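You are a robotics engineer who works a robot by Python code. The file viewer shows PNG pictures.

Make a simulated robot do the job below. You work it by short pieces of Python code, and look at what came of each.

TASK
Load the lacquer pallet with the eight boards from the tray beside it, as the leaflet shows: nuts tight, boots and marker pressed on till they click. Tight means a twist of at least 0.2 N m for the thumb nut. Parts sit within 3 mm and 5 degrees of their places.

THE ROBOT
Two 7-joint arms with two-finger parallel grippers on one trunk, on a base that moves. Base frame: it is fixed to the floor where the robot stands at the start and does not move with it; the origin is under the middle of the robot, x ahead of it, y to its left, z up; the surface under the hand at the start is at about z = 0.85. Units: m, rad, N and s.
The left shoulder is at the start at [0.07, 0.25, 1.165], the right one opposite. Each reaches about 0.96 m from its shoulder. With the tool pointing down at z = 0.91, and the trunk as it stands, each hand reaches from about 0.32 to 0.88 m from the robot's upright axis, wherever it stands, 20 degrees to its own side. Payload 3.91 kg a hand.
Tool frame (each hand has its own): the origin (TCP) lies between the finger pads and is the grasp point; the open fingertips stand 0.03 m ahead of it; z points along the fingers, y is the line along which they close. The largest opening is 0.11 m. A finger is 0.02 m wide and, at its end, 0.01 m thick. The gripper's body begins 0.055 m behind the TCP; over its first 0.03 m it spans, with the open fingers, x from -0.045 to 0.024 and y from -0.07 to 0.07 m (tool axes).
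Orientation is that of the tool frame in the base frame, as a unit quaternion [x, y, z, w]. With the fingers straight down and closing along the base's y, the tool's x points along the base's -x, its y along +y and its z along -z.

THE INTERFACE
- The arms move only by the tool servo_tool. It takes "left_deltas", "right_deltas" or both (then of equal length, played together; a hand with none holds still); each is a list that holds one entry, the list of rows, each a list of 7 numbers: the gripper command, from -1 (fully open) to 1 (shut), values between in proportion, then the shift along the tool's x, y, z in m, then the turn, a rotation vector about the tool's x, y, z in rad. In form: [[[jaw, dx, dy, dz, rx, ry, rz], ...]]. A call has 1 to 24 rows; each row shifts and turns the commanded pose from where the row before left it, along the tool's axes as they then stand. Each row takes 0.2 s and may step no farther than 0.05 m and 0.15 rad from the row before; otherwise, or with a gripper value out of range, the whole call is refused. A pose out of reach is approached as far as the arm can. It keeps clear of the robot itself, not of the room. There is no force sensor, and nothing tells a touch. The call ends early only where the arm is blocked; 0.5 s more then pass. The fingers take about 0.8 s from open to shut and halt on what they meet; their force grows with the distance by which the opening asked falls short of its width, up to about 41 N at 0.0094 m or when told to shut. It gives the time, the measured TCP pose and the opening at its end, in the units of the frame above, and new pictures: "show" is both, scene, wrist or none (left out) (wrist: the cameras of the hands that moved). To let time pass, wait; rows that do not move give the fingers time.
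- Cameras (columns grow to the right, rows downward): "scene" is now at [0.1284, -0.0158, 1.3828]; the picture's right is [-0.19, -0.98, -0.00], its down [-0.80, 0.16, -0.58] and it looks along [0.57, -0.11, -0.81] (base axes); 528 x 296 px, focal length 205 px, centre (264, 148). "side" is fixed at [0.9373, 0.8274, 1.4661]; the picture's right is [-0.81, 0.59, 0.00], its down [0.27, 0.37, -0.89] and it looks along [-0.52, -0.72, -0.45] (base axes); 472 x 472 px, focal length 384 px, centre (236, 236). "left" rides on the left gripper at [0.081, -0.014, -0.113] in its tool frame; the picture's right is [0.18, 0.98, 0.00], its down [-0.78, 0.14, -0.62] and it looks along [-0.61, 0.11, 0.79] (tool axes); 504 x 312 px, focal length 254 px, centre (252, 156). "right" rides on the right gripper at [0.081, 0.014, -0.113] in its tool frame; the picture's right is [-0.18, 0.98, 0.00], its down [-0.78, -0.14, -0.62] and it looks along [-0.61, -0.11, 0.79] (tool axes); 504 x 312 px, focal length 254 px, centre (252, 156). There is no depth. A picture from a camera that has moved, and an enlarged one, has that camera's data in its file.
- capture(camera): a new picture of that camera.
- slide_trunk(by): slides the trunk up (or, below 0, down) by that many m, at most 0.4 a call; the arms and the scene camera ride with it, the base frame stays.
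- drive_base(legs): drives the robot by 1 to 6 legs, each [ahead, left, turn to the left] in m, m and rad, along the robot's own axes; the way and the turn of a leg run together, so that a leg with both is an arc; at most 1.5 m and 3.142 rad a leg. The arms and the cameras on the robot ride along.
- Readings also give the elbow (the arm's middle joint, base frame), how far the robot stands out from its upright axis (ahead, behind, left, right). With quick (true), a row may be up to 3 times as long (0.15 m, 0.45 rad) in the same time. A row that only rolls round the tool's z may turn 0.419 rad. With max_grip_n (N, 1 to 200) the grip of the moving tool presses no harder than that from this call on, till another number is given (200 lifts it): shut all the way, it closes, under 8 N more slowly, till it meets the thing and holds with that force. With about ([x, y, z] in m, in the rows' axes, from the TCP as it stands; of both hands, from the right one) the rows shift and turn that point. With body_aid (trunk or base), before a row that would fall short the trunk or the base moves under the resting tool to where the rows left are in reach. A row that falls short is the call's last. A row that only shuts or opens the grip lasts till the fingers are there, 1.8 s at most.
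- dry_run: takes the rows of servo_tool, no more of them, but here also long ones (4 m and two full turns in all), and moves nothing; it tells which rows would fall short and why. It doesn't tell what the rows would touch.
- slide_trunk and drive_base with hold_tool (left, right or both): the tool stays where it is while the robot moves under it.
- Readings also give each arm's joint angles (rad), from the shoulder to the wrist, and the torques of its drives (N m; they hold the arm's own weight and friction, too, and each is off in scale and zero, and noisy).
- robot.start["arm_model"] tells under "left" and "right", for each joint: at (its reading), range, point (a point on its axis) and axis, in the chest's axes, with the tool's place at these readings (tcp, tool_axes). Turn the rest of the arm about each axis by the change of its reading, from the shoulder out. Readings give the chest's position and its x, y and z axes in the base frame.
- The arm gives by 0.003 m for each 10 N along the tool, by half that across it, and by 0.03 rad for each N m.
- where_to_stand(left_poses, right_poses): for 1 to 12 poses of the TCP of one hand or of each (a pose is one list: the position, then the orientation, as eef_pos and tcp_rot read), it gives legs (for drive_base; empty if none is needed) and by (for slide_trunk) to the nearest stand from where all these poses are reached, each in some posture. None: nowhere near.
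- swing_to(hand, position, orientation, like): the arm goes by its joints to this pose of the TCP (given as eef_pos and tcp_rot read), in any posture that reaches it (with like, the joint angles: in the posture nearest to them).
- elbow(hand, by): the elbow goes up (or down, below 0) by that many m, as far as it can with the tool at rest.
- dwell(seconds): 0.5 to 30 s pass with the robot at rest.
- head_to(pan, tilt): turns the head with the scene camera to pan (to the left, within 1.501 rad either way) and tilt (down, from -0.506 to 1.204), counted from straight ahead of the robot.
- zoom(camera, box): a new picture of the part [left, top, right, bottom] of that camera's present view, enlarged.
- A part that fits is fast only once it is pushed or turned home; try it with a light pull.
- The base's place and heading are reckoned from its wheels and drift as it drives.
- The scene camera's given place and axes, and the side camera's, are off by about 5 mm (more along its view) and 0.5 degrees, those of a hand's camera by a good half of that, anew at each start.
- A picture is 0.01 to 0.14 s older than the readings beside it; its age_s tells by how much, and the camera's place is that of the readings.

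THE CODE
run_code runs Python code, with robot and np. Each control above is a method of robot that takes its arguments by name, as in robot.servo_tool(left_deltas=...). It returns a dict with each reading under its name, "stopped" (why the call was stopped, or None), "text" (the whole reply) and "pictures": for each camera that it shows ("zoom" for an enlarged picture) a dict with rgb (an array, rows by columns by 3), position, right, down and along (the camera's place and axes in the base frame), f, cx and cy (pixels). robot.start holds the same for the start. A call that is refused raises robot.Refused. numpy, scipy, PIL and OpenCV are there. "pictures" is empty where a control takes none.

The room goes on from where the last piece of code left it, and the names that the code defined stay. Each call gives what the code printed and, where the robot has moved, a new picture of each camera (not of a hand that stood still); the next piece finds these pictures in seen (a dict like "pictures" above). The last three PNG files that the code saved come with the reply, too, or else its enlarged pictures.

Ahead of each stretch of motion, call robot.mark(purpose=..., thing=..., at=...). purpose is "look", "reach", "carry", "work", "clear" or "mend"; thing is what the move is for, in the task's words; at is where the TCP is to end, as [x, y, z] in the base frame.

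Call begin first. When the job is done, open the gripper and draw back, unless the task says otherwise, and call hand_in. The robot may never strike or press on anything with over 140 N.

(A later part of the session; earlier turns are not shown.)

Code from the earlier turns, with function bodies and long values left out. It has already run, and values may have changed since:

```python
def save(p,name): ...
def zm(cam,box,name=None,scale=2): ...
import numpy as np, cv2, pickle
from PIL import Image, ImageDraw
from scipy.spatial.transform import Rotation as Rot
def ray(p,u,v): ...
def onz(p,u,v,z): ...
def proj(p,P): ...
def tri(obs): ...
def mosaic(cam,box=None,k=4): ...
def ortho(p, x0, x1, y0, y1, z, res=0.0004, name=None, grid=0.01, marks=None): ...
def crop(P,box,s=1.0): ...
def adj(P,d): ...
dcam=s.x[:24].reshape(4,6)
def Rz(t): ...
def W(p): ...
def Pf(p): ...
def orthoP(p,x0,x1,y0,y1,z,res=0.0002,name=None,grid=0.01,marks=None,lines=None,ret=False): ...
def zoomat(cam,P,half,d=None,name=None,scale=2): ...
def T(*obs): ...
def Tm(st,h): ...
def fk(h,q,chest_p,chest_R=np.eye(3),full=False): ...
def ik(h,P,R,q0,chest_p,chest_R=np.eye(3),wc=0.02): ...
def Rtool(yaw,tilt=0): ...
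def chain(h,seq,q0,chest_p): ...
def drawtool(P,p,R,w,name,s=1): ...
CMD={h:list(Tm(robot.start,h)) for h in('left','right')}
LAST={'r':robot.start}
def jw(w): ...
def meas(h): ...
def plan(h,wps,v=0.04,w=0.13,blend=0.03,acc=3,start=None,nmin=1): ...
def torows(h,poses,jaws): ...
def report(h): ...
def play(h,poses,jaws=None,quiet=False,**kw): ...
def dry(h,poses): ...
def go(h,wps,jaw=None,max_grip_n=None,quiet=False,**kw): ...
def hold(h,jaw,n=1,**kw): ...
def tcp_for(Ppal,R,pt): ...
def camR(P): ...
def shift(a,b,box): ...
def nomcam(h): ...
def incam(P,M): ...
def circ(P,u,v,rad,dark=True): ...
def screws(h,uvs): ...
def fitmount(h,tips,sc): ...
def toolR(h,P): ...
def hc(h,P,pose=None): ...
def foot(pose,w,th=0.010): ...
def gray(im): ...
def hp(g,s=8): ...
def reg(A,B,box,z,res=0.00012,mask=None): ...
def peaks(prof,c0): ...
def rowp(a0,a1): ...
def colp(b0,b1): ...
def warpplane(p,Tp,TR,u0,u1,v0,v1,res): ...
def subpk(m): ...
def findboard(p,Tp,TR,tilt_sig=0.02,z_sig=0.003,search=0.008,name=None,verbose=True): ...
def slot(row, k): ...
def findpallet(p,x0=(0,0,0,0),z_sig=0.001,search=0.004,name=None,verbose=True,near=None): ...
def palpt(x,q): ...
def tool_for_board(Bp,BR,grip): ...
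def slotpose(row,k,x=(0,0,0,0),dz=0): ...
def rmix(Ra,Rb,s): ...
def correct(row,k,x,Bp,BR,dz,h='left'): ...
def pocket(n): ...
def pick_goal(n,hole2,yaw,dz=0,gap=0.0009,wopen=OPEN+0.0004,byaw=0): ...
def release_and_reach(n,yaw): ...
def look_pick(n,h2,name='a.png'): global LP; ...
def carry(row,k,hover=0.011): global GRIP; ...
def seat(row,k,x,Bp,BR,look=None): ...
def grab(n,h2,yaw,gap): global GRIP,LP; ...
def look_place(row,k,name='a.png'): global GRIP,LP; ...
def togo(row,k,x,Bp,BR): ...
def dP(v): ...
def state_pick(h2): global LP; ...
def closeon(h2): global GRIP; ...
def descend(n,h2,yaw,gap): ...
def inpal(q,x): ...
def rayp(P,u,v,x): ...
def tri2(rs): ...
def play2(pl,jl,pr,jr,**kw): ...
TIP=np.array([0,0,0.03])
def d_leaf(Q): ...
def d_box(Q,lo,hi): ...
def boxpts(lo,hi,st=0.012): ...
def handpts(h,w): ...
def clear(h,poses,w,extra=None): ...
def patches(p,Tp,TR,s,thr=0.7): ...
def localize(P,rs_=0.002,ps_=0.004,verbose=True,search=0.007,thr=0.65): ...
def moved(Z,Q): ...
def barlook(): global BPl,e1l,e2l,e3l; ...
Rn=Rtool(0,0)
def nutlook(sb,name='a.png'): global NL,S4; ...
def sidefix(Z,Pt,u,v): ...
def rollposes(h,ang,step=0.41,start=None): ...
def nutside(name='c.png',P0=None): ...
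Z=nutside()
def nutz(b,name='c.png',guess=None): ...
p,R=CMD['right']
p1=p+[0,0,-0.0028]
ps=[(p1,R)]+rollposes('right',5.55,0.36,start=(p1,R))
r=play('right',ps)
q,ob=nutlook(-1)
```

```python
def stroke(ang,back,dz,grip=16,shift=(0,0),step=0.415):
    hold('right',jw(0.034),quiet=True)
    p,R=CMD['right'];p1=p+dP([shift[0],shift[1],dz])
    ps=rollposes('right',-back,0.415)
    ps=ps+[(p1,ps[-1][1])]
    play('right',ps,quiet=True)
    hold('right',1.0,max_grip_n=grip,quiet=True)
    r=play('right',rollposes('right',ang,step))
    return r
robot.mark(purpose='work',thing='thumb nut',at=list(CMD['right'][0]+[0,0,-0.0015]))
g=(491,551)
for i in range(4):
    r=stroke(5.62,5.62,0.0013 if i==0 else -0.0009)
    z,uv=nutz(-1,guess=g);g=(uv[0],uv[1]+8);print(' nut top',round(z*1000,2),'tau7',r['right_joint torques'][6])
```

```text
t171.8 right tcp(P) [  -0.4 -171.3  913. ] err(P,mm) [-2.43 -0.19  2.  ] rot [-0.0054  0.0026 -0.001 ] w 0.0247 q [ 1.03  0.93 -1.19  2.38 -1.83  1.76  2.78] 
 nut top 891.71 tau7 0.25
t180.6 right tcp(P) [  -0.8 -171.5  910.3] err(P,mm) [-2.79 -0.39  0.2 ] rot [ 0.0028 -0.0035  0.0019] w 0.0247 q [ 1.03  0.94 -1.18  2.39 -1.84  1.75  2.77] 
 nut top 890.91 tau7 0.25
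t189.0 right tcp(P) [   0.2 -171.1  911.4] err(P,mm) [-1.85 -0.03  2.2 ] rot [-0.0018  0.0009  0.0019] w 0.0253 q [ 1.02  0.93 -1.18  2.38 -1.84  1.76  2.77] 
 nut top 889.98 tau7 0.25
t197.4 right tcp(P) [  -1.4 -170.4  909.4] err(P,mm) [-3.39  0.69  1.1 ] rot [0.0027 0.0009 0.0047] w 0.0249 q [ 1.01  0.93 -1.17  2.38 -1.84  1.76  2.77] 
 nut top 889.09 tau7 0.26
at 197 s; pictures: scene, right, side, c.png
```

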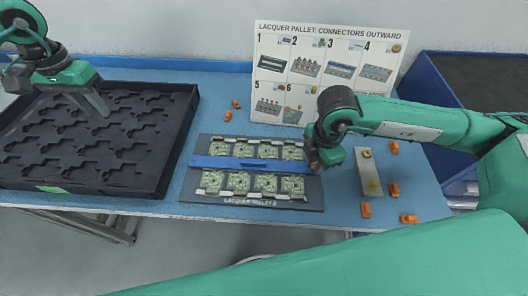

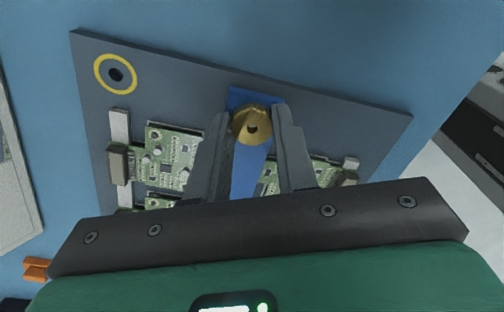

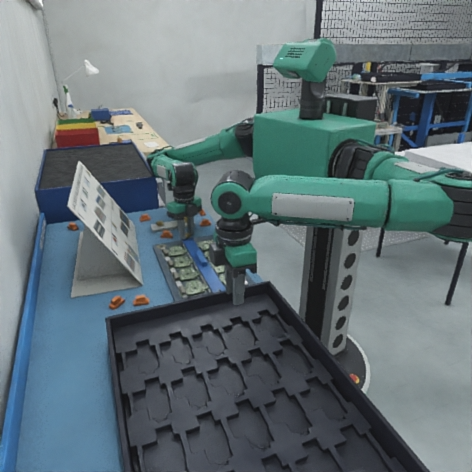

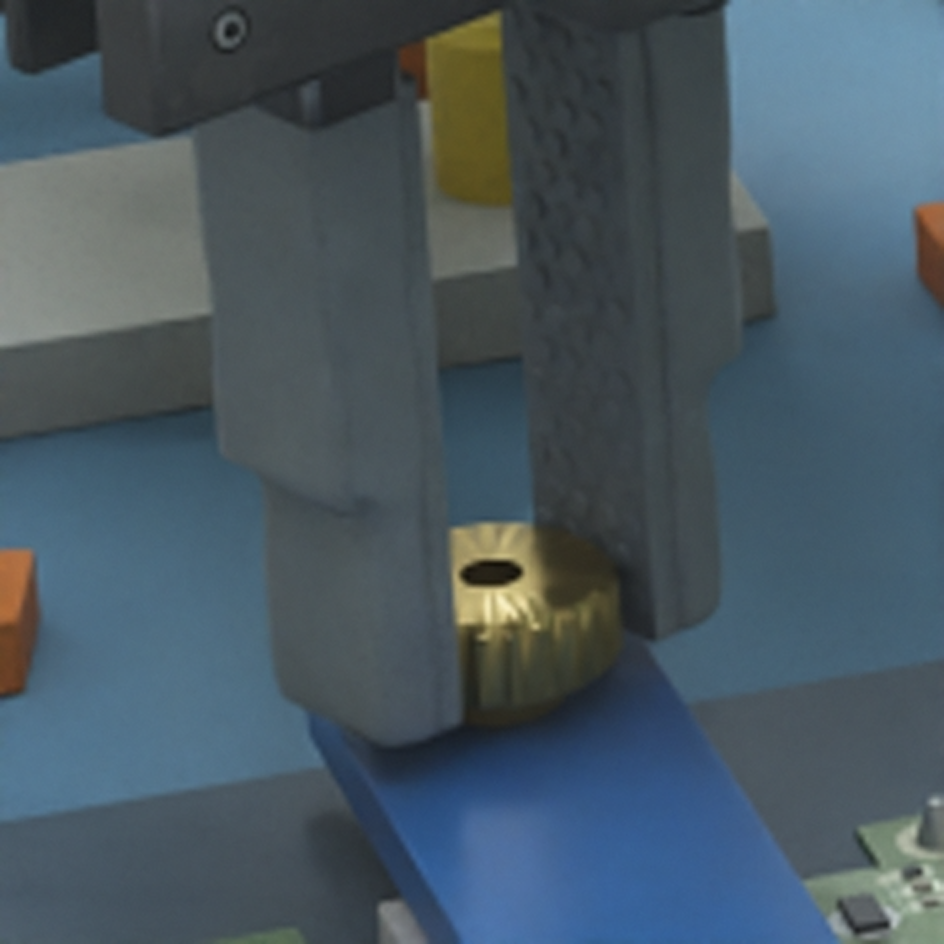

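```python
def twist(h='right'):
    r=LAST['r'];p,R=meas(h)
    return r[h+'_joint torques'][6],float(Rot.from_matrix(R.T@CMD[h][1]).as_rotvec()[2])
r=stroke(5.62,5.62,-0.0009)
z,uv=nutz(-1,guess=g);g=(uv[0],uv[1]+3);print(' nut top',round(z*1000,2),twist())
if twist()[0]<0.4:
    r=stroke(1.9,5.62,-0.0009);tot=1.9
    z,uv=nutz(-1,guess=g);print(' nut top',round(z*1000,2),twist())
    while twist()[0]<0.38 and tot<5.5:
        play('right',rollposes('right',1.24,0.35));tot+=1.24
        z,uv=nutz(-1,guess=g);print(' nut top',round(z*1000,2),twist())
```

```text
t205.7 right tcp(P) [  -0.9 -171.5  909.4] err(P,mm) [-2.89 -0.41  2.  ] rot [ 0.0018 -0.0009  0.0075] w 0.0255 q [ 1.01  0.94 -1.17  2.38 -1.84  1.75  2.76] 
 nut top 888.46 (0.37, 0.007494707299497862)
t212.4 right tcp(P) [   0.6 -171.6  909.8] err(P,mm) [-1.41 -0.53  3.3 ] rot [-0.004   0.0006  0.0078] w 0.0250 q [ 1.23  0.97 -1.42  2.38 -1.8   1.62 -0.92] 
 nut top 892.85 (0.39, 0.007799659901961505)
at 212 s; pictures: scene, right, side, c.png
```

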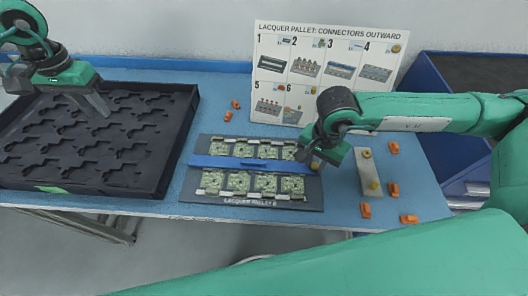

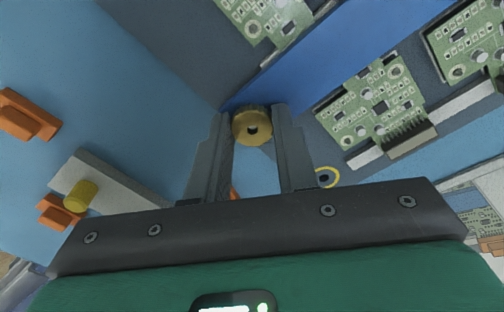

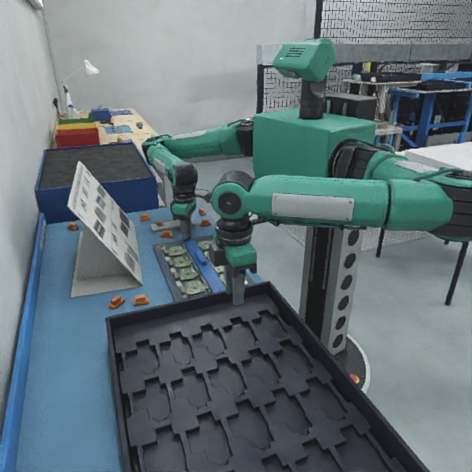

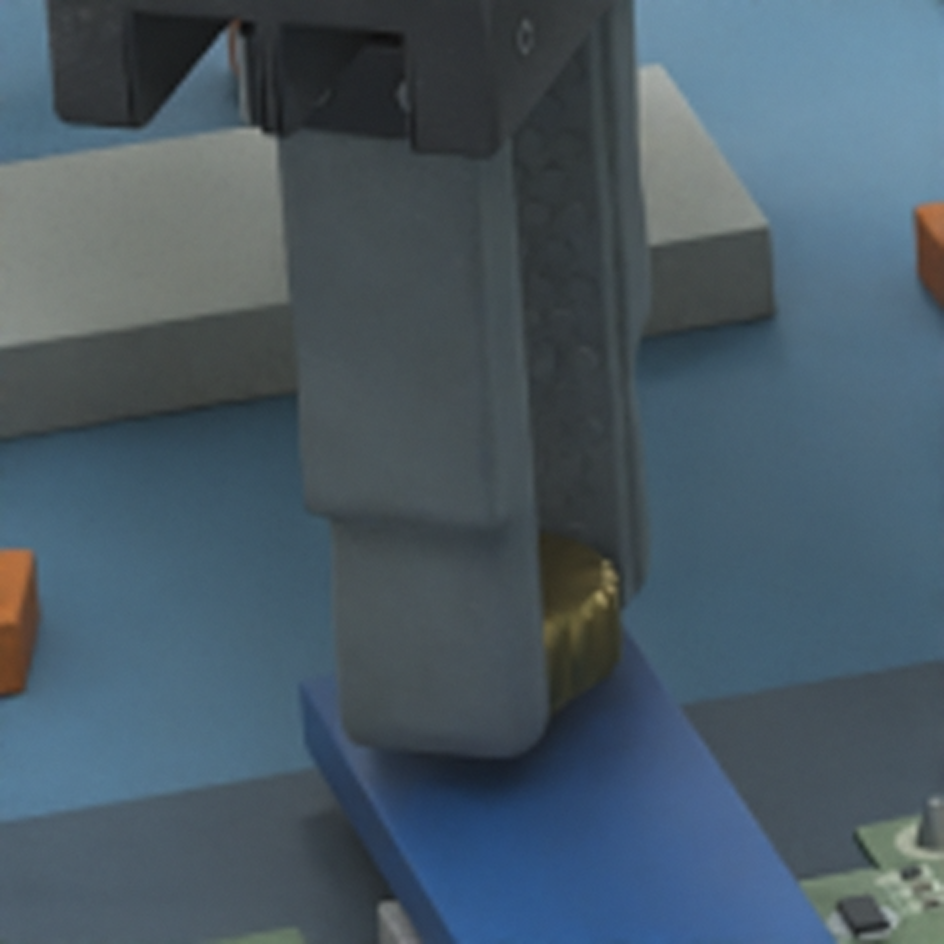

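```python
S4=localize(adj(mosaic('scene',[170,120,340,220],k=6),dcam[0]),rs_=0.001,ps_=0.002,thr=0.55)
zb=0.8726
orthoP(S4,-0.06,0.06,-0.2,0.2,zb,res=0.00028,name='a.png',lines=[[(-.018,-.185),(.018,-.185),(.018,.185),(-.018,.185),(-.018,-.185)]])
D4=localize(adj(mosaic('side',[140,225,260,310],k=6),dcam[1]),rs_=0.0005,ps_=0.002,thr=0.5)
Z=moved(zoomat('side',W([0,0,0.87]),38,dcam[1],None,2.6),D4)
I=Image.fromarray(Z['rgb']);d=ImageDraw.Draw(I)
d.line([tuple(x) for x in proj(Z,W([[-.018,-.185,zb],[.018,-.185,zb],[.018,.185,zb],[-.018,.185,zb],[-.018,-.185,zb]]))],fill=(255,0,255));I.save('b.png')
NL=localize(hc('right',mosaic('right',[150,0,504,200],k=4)));save(NL,'c.png')
```

```text
loc: boards 8 n 177 rms 0.11 shift [ 0.08  0.04 -0.68] rot [ 0.0003 -0.0005  0.0003] 
 loc: boards 8 n 117 rms 0.13 shift [-0.07  1.06 -3.34] rot [-0.0028 -0.0011 -0.0005] 
 loc: boards 2 n 32 rms 0.10 shift [-2.58  1.17  1.88] rot [-0.0001 -0.0008  0.0004] tool true-cmd [-2.47  1.18  1.93]
at 212 s; pictures: a.png, b.png, c.png
```

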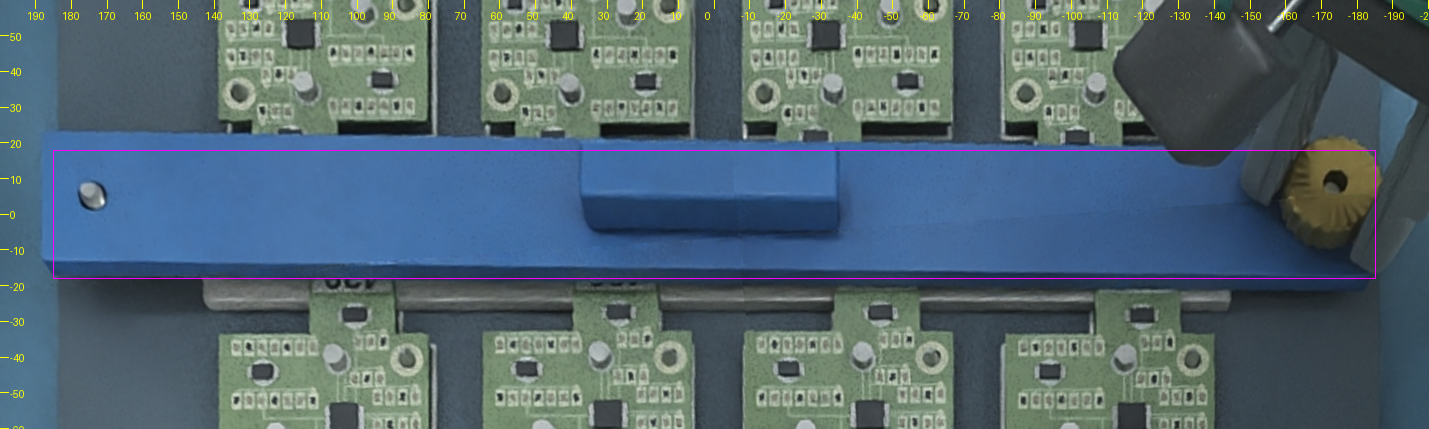

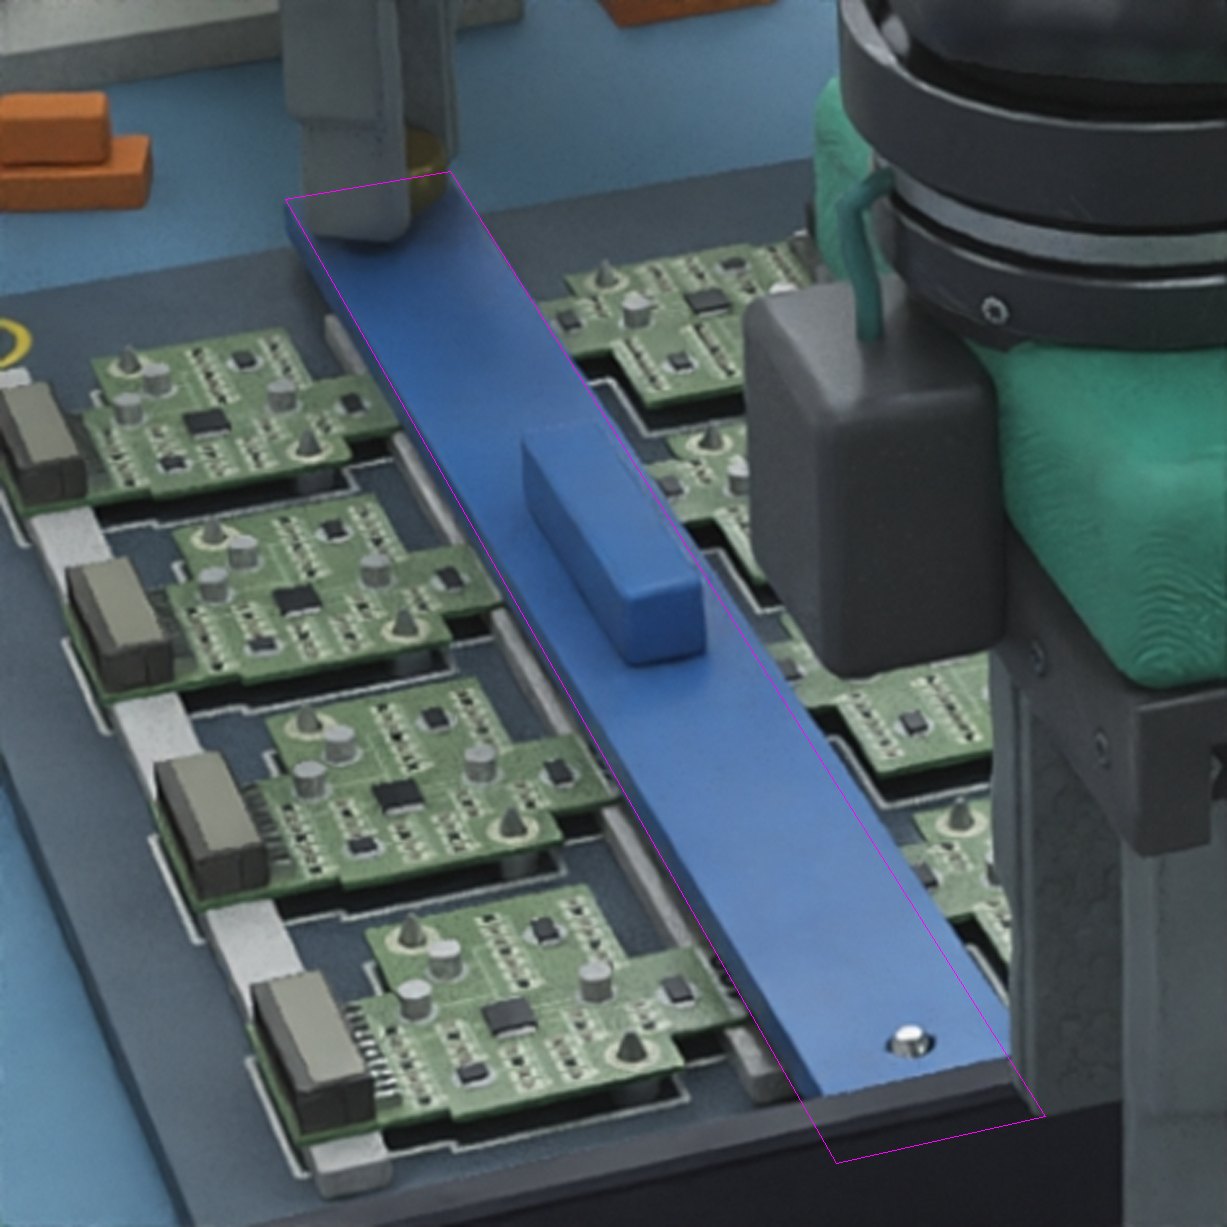

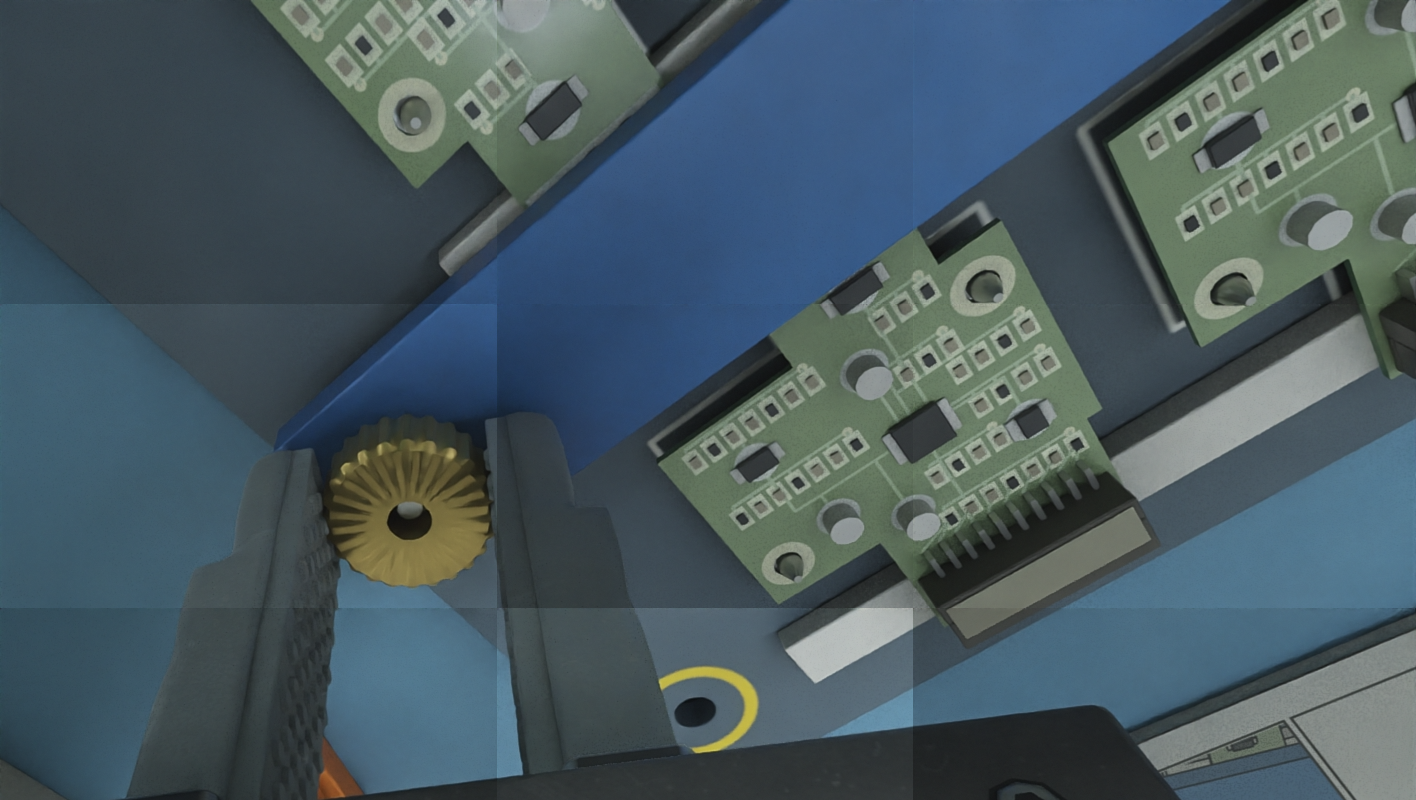

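```python
zs=moved(zoomat('scene',W([0,0.165,0.88]),16,dcam[0],None,2),S4);zd=moved(zoomat('side',W([0,0.16,0.88]),12,dcam[1],None,2),D4)
save(zs,'a.png');save(zd,'b.png')
zr=moved(zoomat('side',W([0,-0.165,0.875]),12,dcam[1],None,2),D4);save(zr,'c.png')
print(proj(zs,W([0,0.1703,0.8838])),proj(zd,W([0,0.1703,0.8838])),proj(zr,W([0,-0.1703,0.8838])),proj(zr,W([0.018,-0.185,0.8726])))
```

```text
[466.0992 288.3264] [516.517  506.1055] [461.9275 387.275 ] [269.1502 451.1832]
at 212 s; pictures: a.png, b.png, c.png
```

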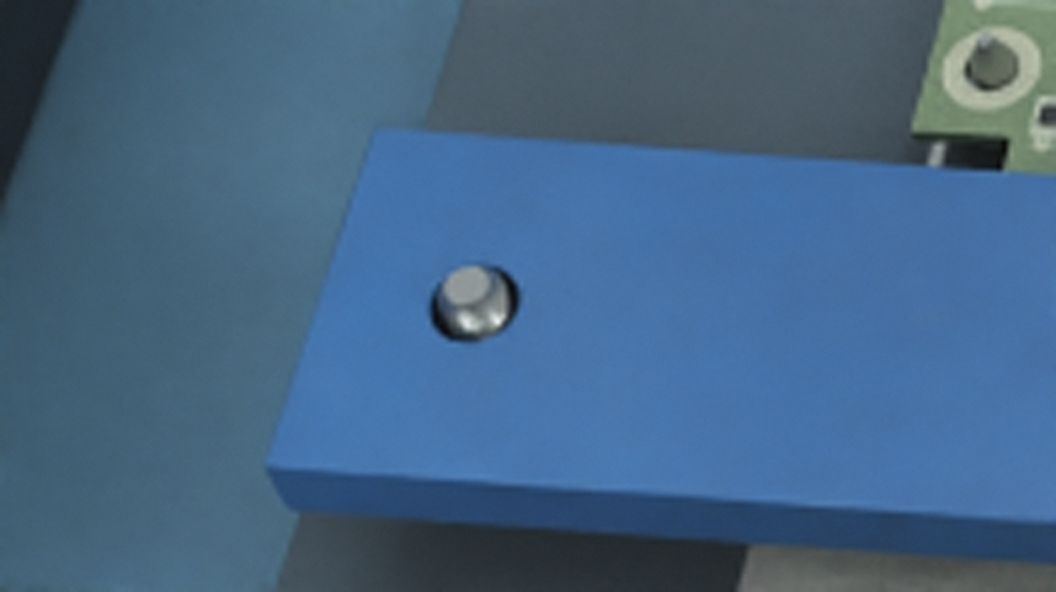

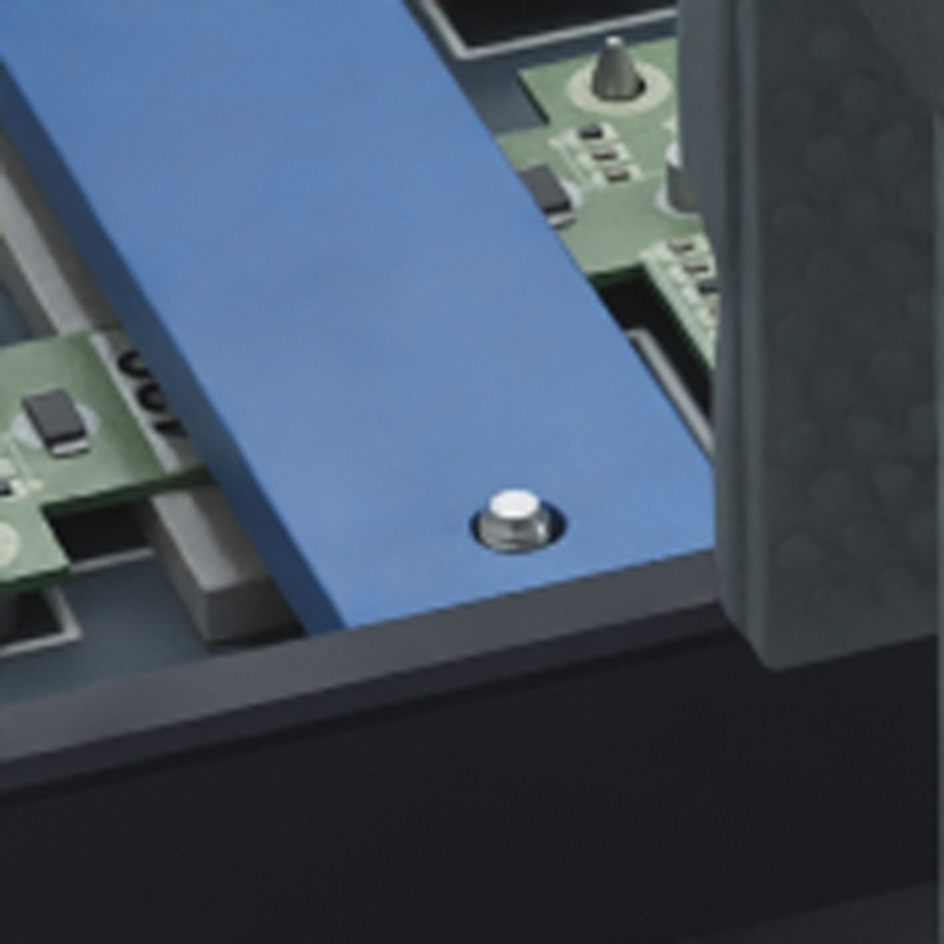

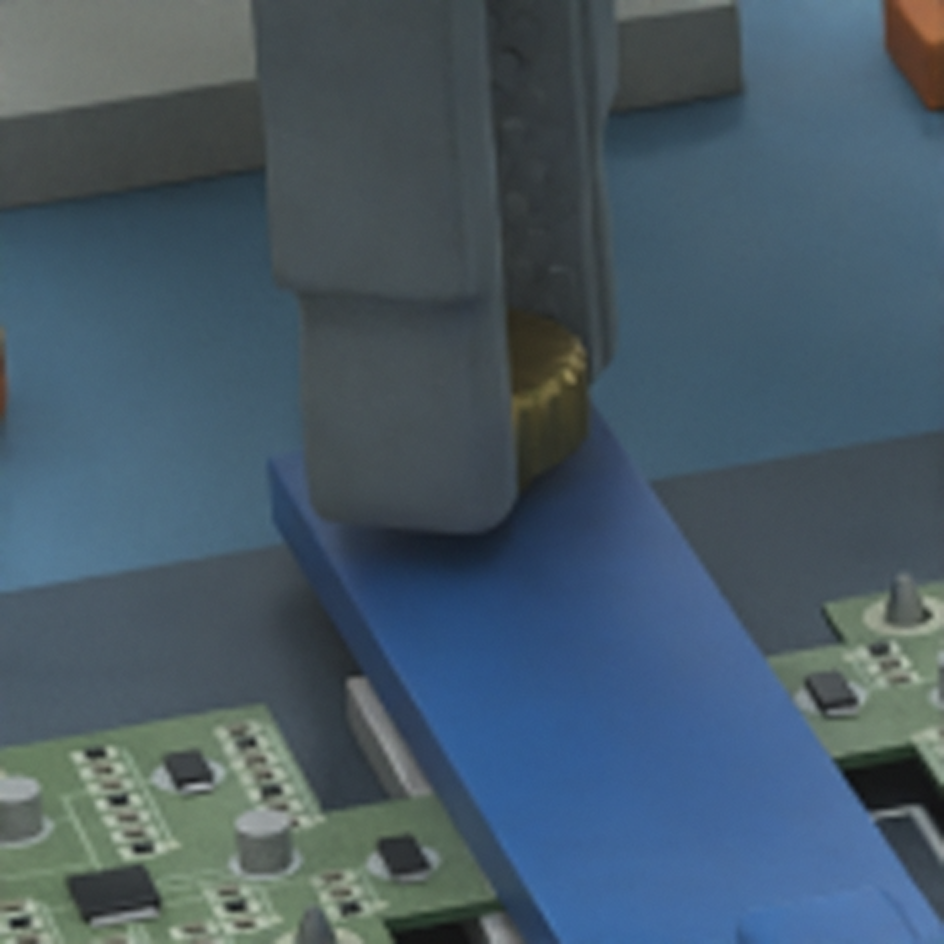

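```python
def leftend(name='b.png'):
    z=moved(zoomat('side',W([0,0.16,0.88]),12,dcam[1],name,2),D4);return z
robot.mark(purpose='mend',thing='thumb nut',at=list(CMD['right'][0]))
p,R=CMD['right'];p1=p+[0,0,0.0012]
r=play('right',[(p1,R)]+rollposes('right',-1.9,0.35,start=(p1,R)),1.0,max_grip_n=30);print(twist())
leftend();z,uv=nutz(-1,guess=(491,575));print(z)
```

```text
t214.4 right tcp(P) [   0.7 -171.3  910.1] err(P,mm) [-1.29 -0.19  2.4 ] rot [ 0.     -0.0028  0.0035] w 0.0244 q [ 1.32  0.97 -1.51  2.38 -1.78  1.57 -2.8 ] 
(0.23, 0.0035220302637367523)
0.8886858582845418
at 214 s; pictures: scene, right, side, b.png, c.png
```

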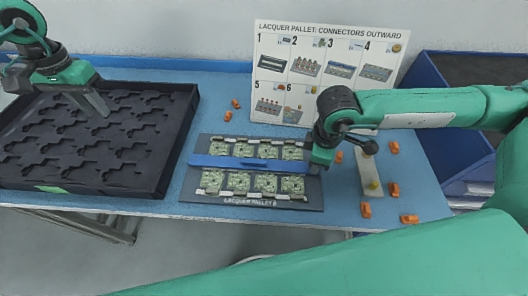

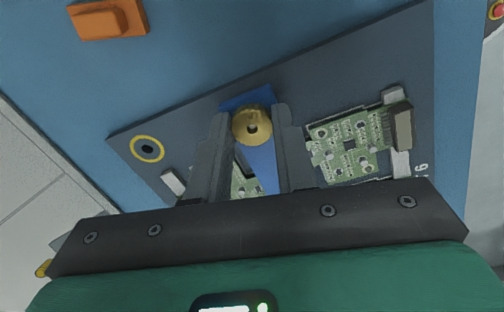

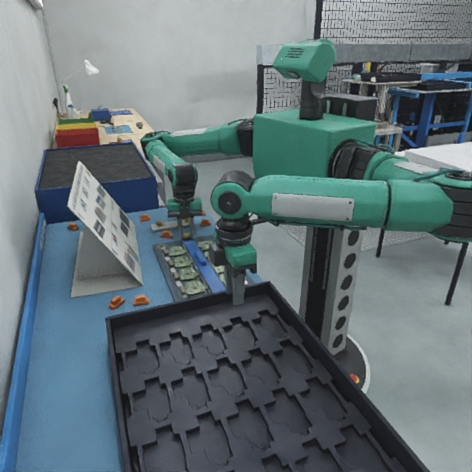

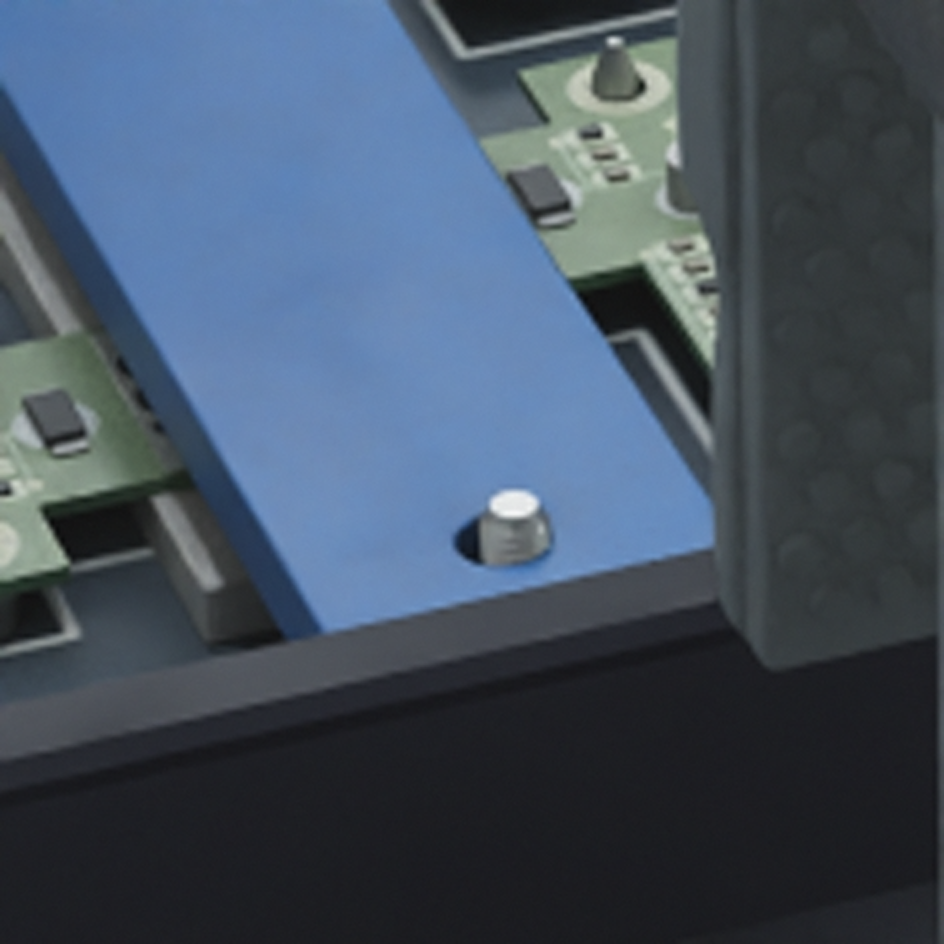

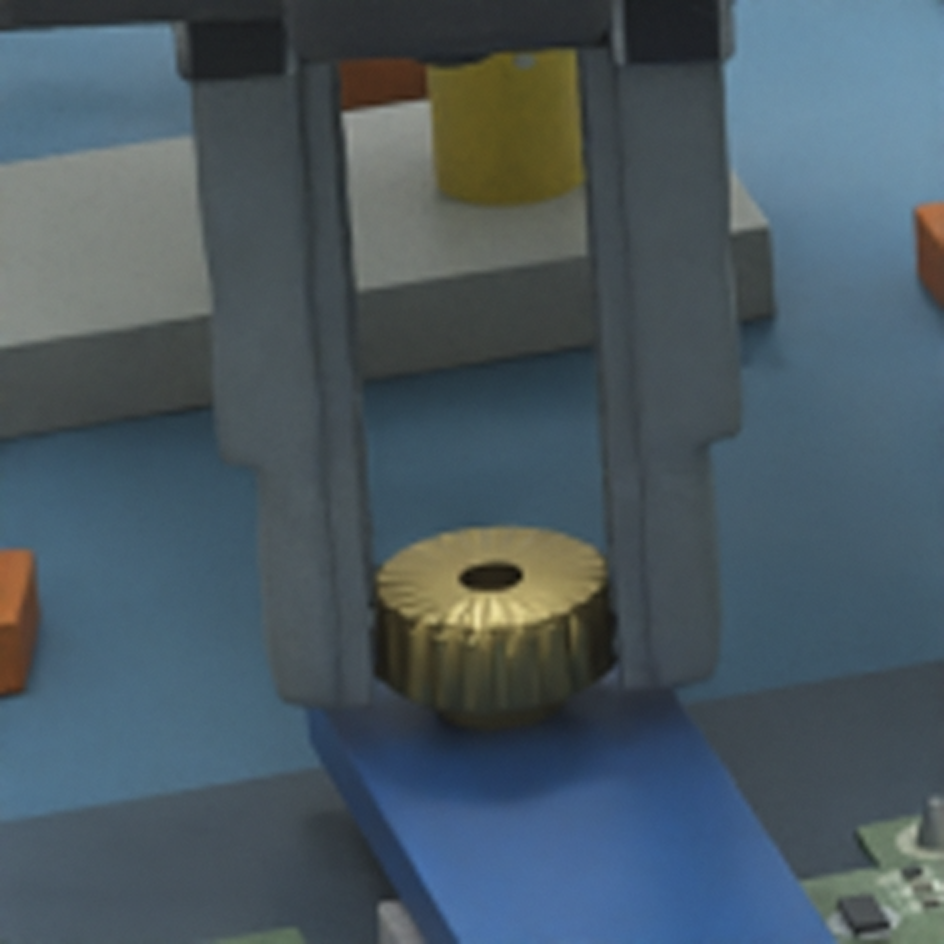

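```python
robot.mark(purpose='mend',thing='thumb nut',at=list(CMD['right'][0]))
r=stroke(-5.6,-5.6,0.0009,grip=20)
za=leftend('a.png');z,uv=nutz(-1,guess=(491,568));print(z)
```

```text
t222.9 right tcp(P) [   0.4 -171.5  912. ] err(P,mm) [-1.65 -0.39  3.4 ] rot [ 0.0043 -0.0042  0.0063] w 0.0249 q [ 1.31  0.98 -1.51  2.39 -1.79  1.57 -2.81] 
0.8895729187622557
at 223 s; pictures: scene, side, a.png, c.png
```

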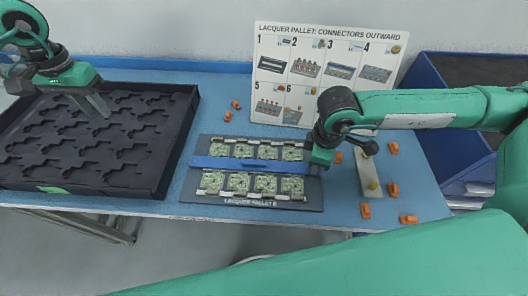

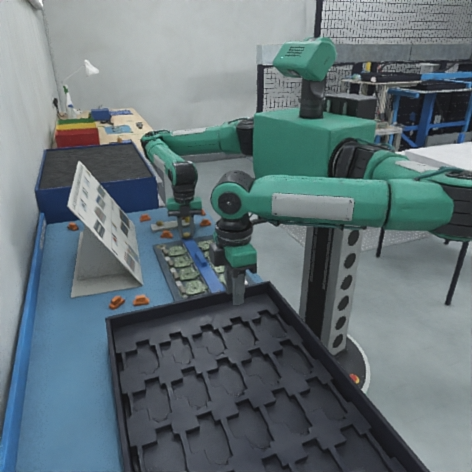

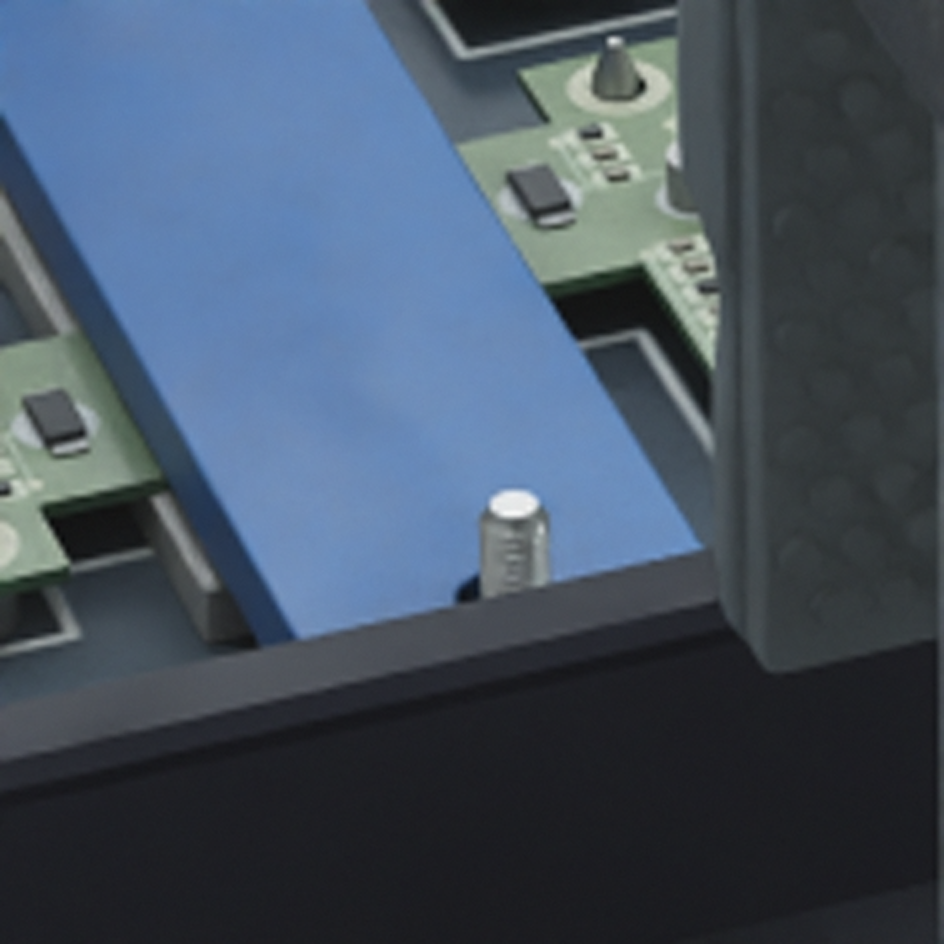

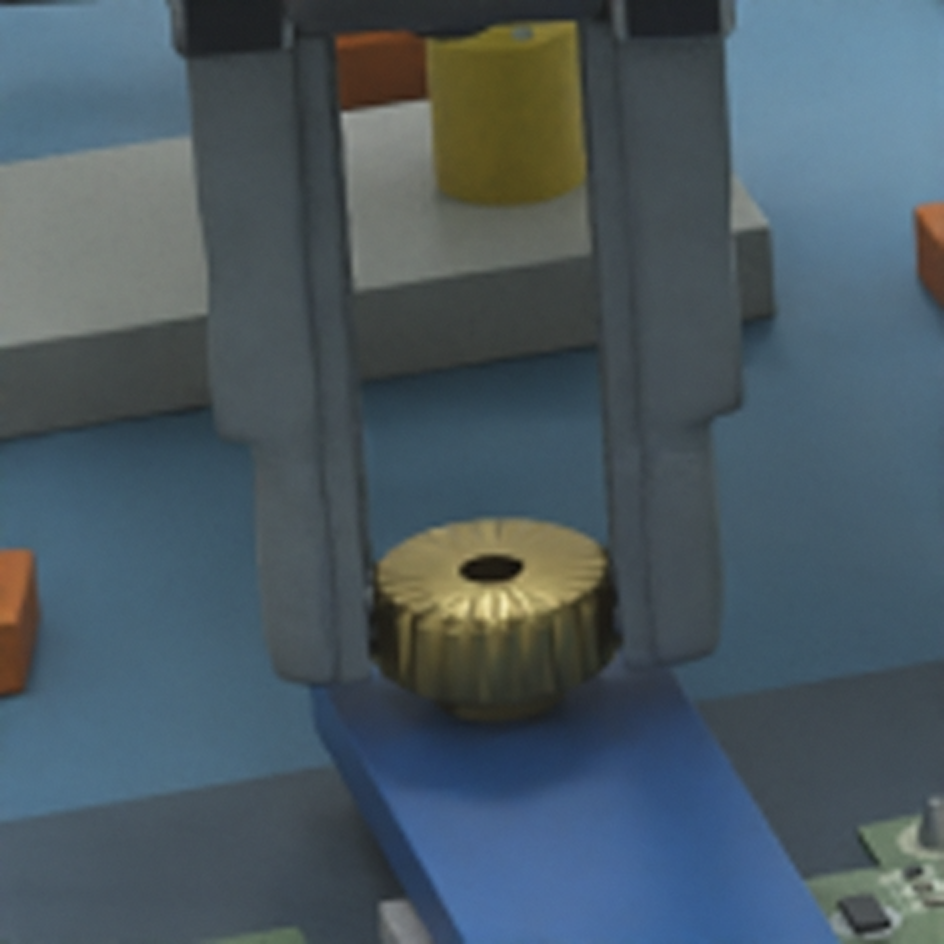

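```python
robot.mark(purpose='mend',thing='thumb nut',at=list(CMD['right'][0]))
r=stroke(-3.8,-3.8,0.0,grip=20)
za=leftend('a.png');z,uv=nutz(-1,guess=(491,563));print(z)
S4=localize(adj(mosaic('scene',[170,120,340,220],k=6),dcam[0]),rs_=0.001,ps_=0.002,thr=0.55)
zb=0.874
orthoP(S4,-0.04,0.04,-0.2,0.2,zb,res=0.00028,name='b.png',lines=[[(-.018,-.185),(.018,-.185),(.018,.185),(-.018,.185),(-.018,-.185)]]);
```

```text
t229.9 right tcp(P) [   0.  -171.4  910.7] err(P,mm) [-1.97 -0.37  2.1 ] rot [ 0.0043 -0.0014  0.0063] w 0.0245 q [ 1.33  0.98 -1.52  2.38 -1.77  1.56 -2.81] 
0.8901648641677008
 loc: boards 8 n 184 rms 0.09 shift [ 0.56  0.16 -0.44] rot [-0.0001  0.0002  0.0008]
at 230 s; pictures: scene, side, a.png, c.png, b.png
```

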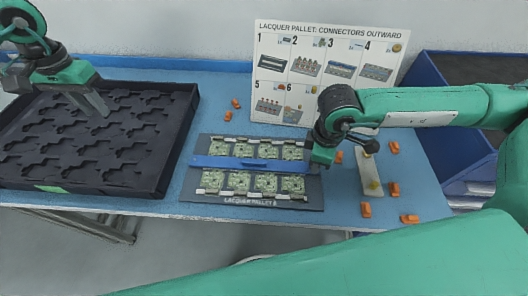

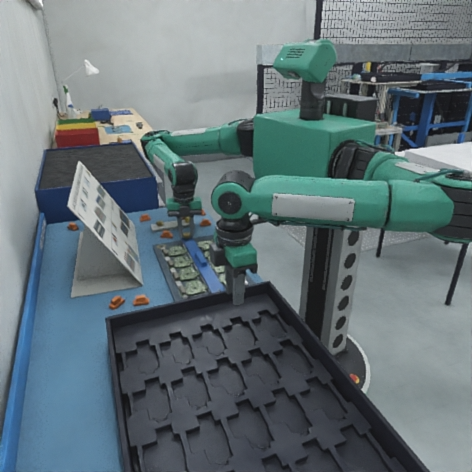

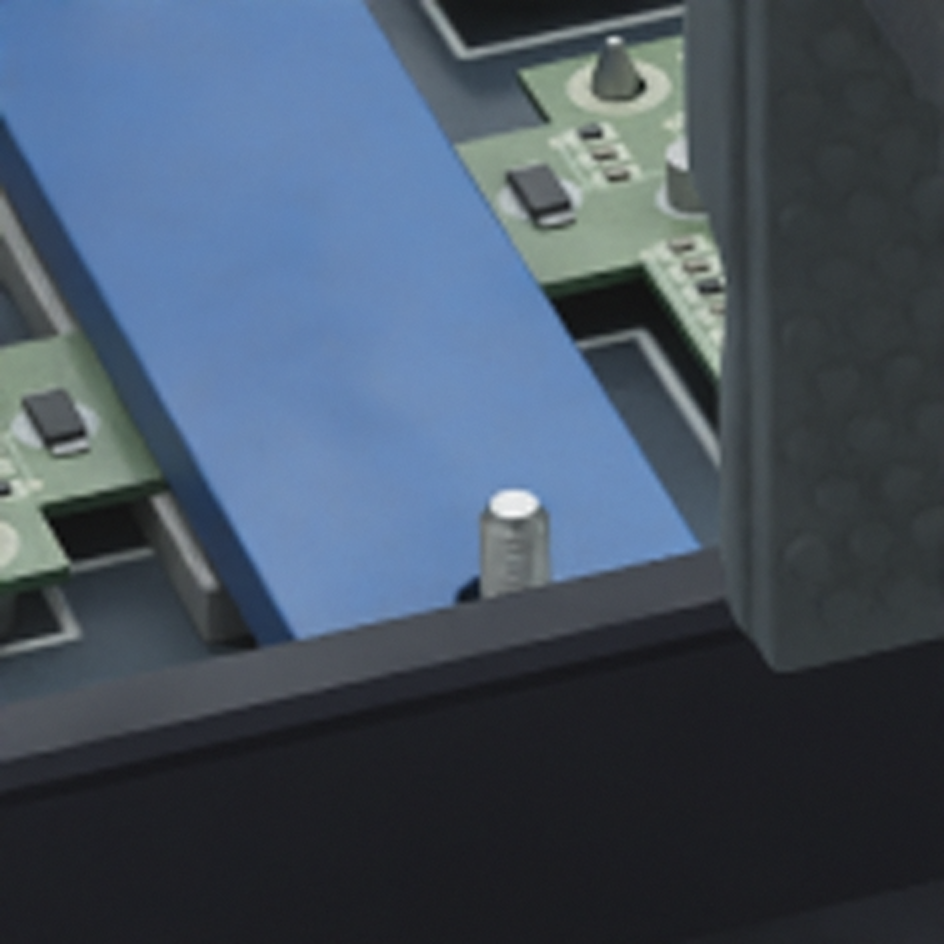

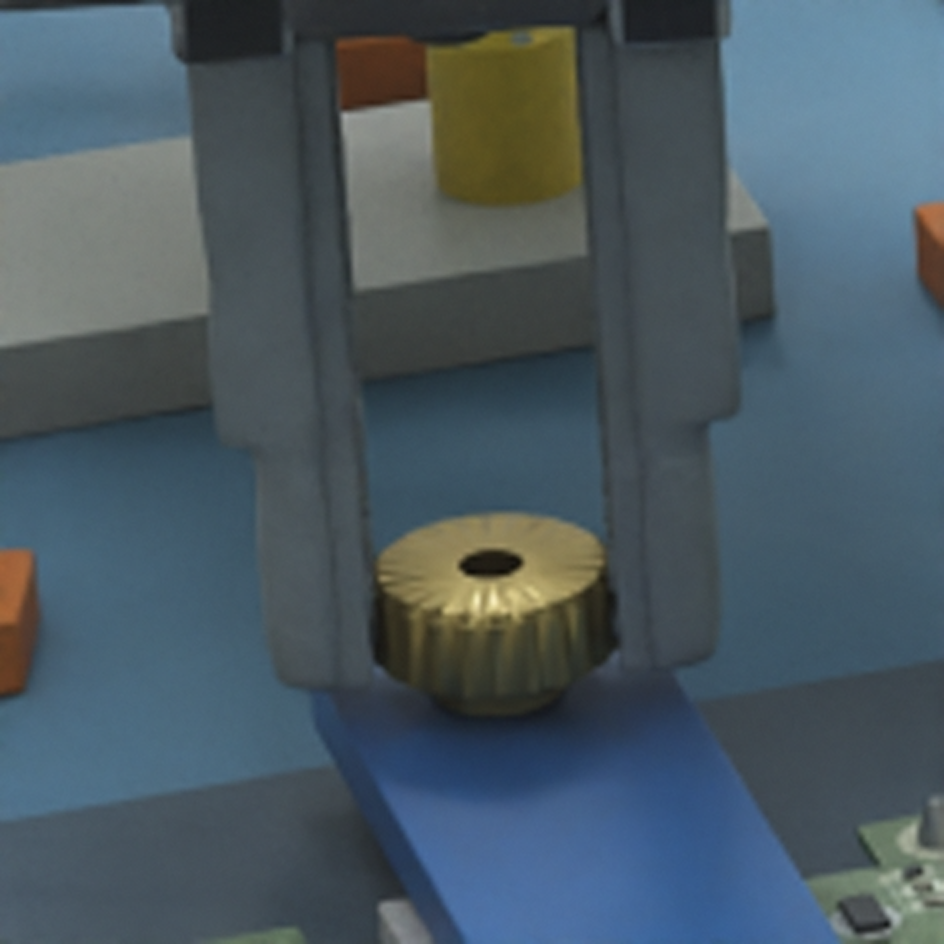

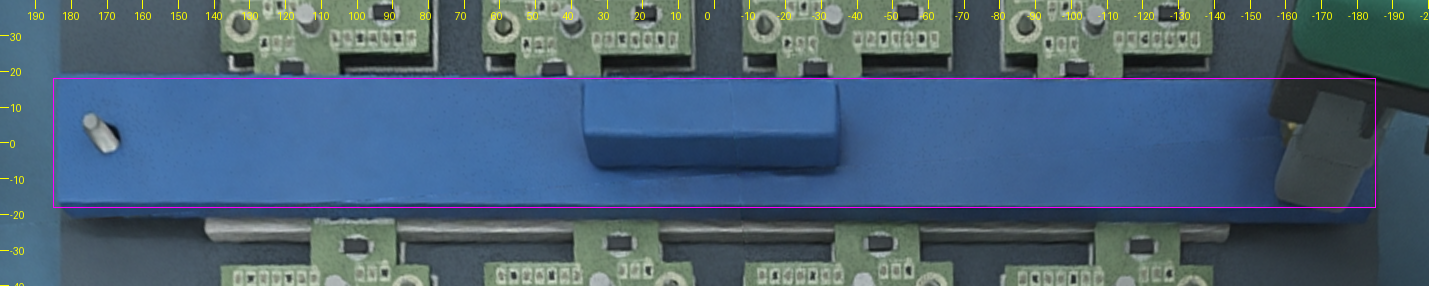

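```python
p,R=CMD['right']
robot.mark(purpose='clear',thing='thumb nut',at=list(p+[0,0,0.04]))
hold('right',jw(0.038),quiet=True)
tn=tcp_for([0.0626,-0.3318,0.865],Rn,TIP)
wps=[(p+[0,0,0.04],R),(tn+[0,0,0.055],Rn),(tn,Rn)]
ps=plan('right',wps,v=0.03,blend=0.02,acc=3.5);print(len(ps),dry('right',ps),clear('right',ps,0.04))
robot.mark(purpose='reach',thing='thumb nut',at=list(tn))
play('right',ps)
P=hc('right',mosaic('right',[200,60,320,170],k=6));u,v=proj(P,W([0.0626,-0.3318,0.8745]));u2,v2=circ(P,u,v,55);save(P,'a.png')
tp,tR=P['tool'];off=tR.T@(onz(P,u2,v2,0.8745)-tp);print('nut in tool',off)
```

```text
16 every row is in reach [ 61. 179. 309.]
t234.8 right tcp(P) [  59.5 -333.5  897.5] err(P,mm) [-3.1  -1.67  2.5 ] rot [ 0.0028 -0.0057  0.0015] w 0.0387 q [ 1.23  1.42 -1.45  2.27 -1.75  1.43 -2.03] 
nut in tool [0.0003 0.0012 0.0205]
at 235 s; pictures: scene, right, side, a.png
```

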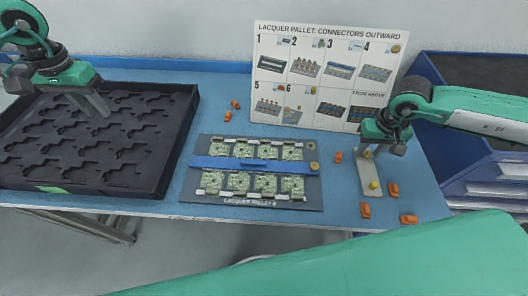

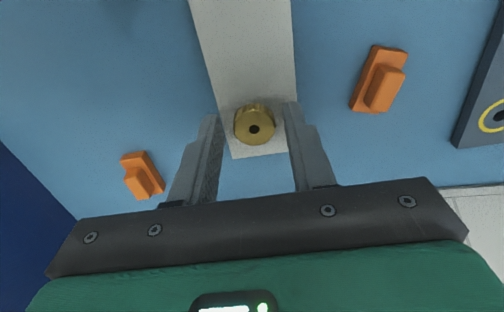

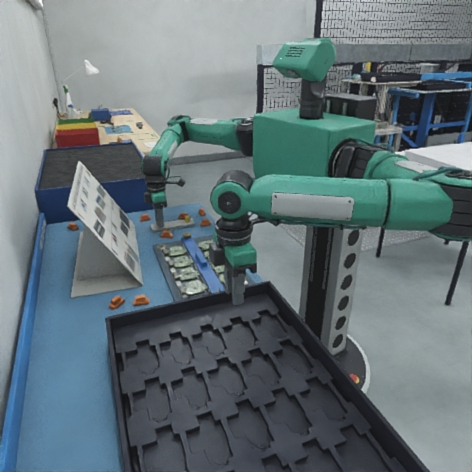

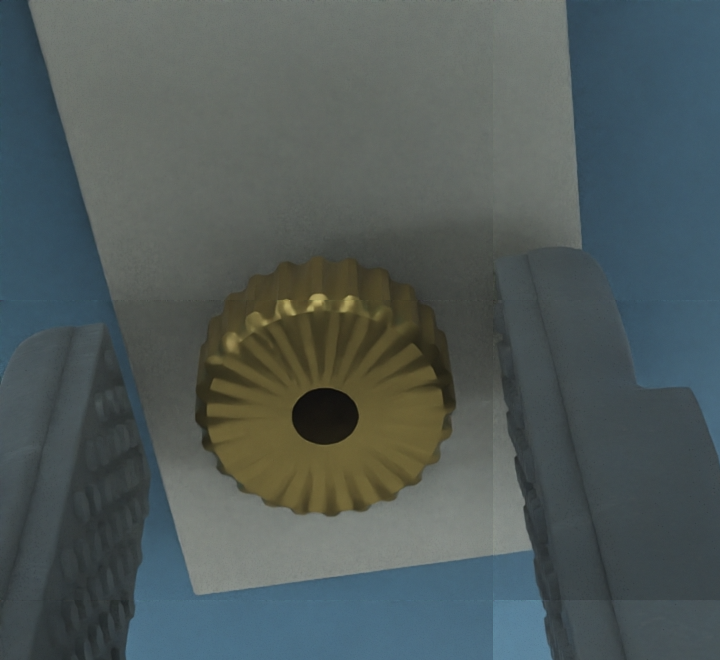

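```python
hold('right',1.0,max_grip_n=25,quiet=True);print(LAST['r']['right_grip_width'])
NUT=np.array([0.0005,0,0.0205])
p,R=CMD['right'];Rs=Rtool(103,0)
ts=tcp_for(np.array([0,0.1703,0.902])+[0.0022,-0.0012,-0.001],Rs,NUT)
wps=[(p+[0,0,0.05],R),(W([0.01,0.05,0.96]),Rtool(85,0)),(ts+[0,0,0.025],Rs),(ts,Rs)]
ps=plan('right',wps,v=0.04,blend=0.018,acc=3.5);d=dry('right',ps);print(len(ps),d,clear('right',ps,0.03));assert d.startswith('every')
robot.mark(purpose='carry',thing='thumb nut',at=list(ts))
r=play('right',ps);print([l for l in r['text'].split('\n') if 'allow' in l])
q,ob=nutlook(1)
e3=zoomat('side',W([0,0.1703,0.893]),12,dcam[1],'c.png',2)
e1l=moved(zoomat('scene',q,22,dcam[0],'b.png',2),S4)
```

```text
0.0249
20 right hand would fall short: row 18, 19 (row 18: joint 7 at its end (1 is at the shoulder); short by 0.013 m and 0.035 rad; another posture of the arm reaches the last pose; with body_aid the robot looks for a place from which the rows are in reach) [ 65. 179.  28.]
Traceback (most recent call last):
  File "code85", line 7, in <module>
    ps=plan('right',wps,v=0.04,blend=0.018,acc=3.5);d=dry('right',ps);print(len(ps),d,clear('right',ps,0.03));assert d.startswith('every')
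                                                                                                                     ~~~~~~~~~~~~^^^^^^^^^
AssertionError
at 236 s; pictures: scene, right, side
```

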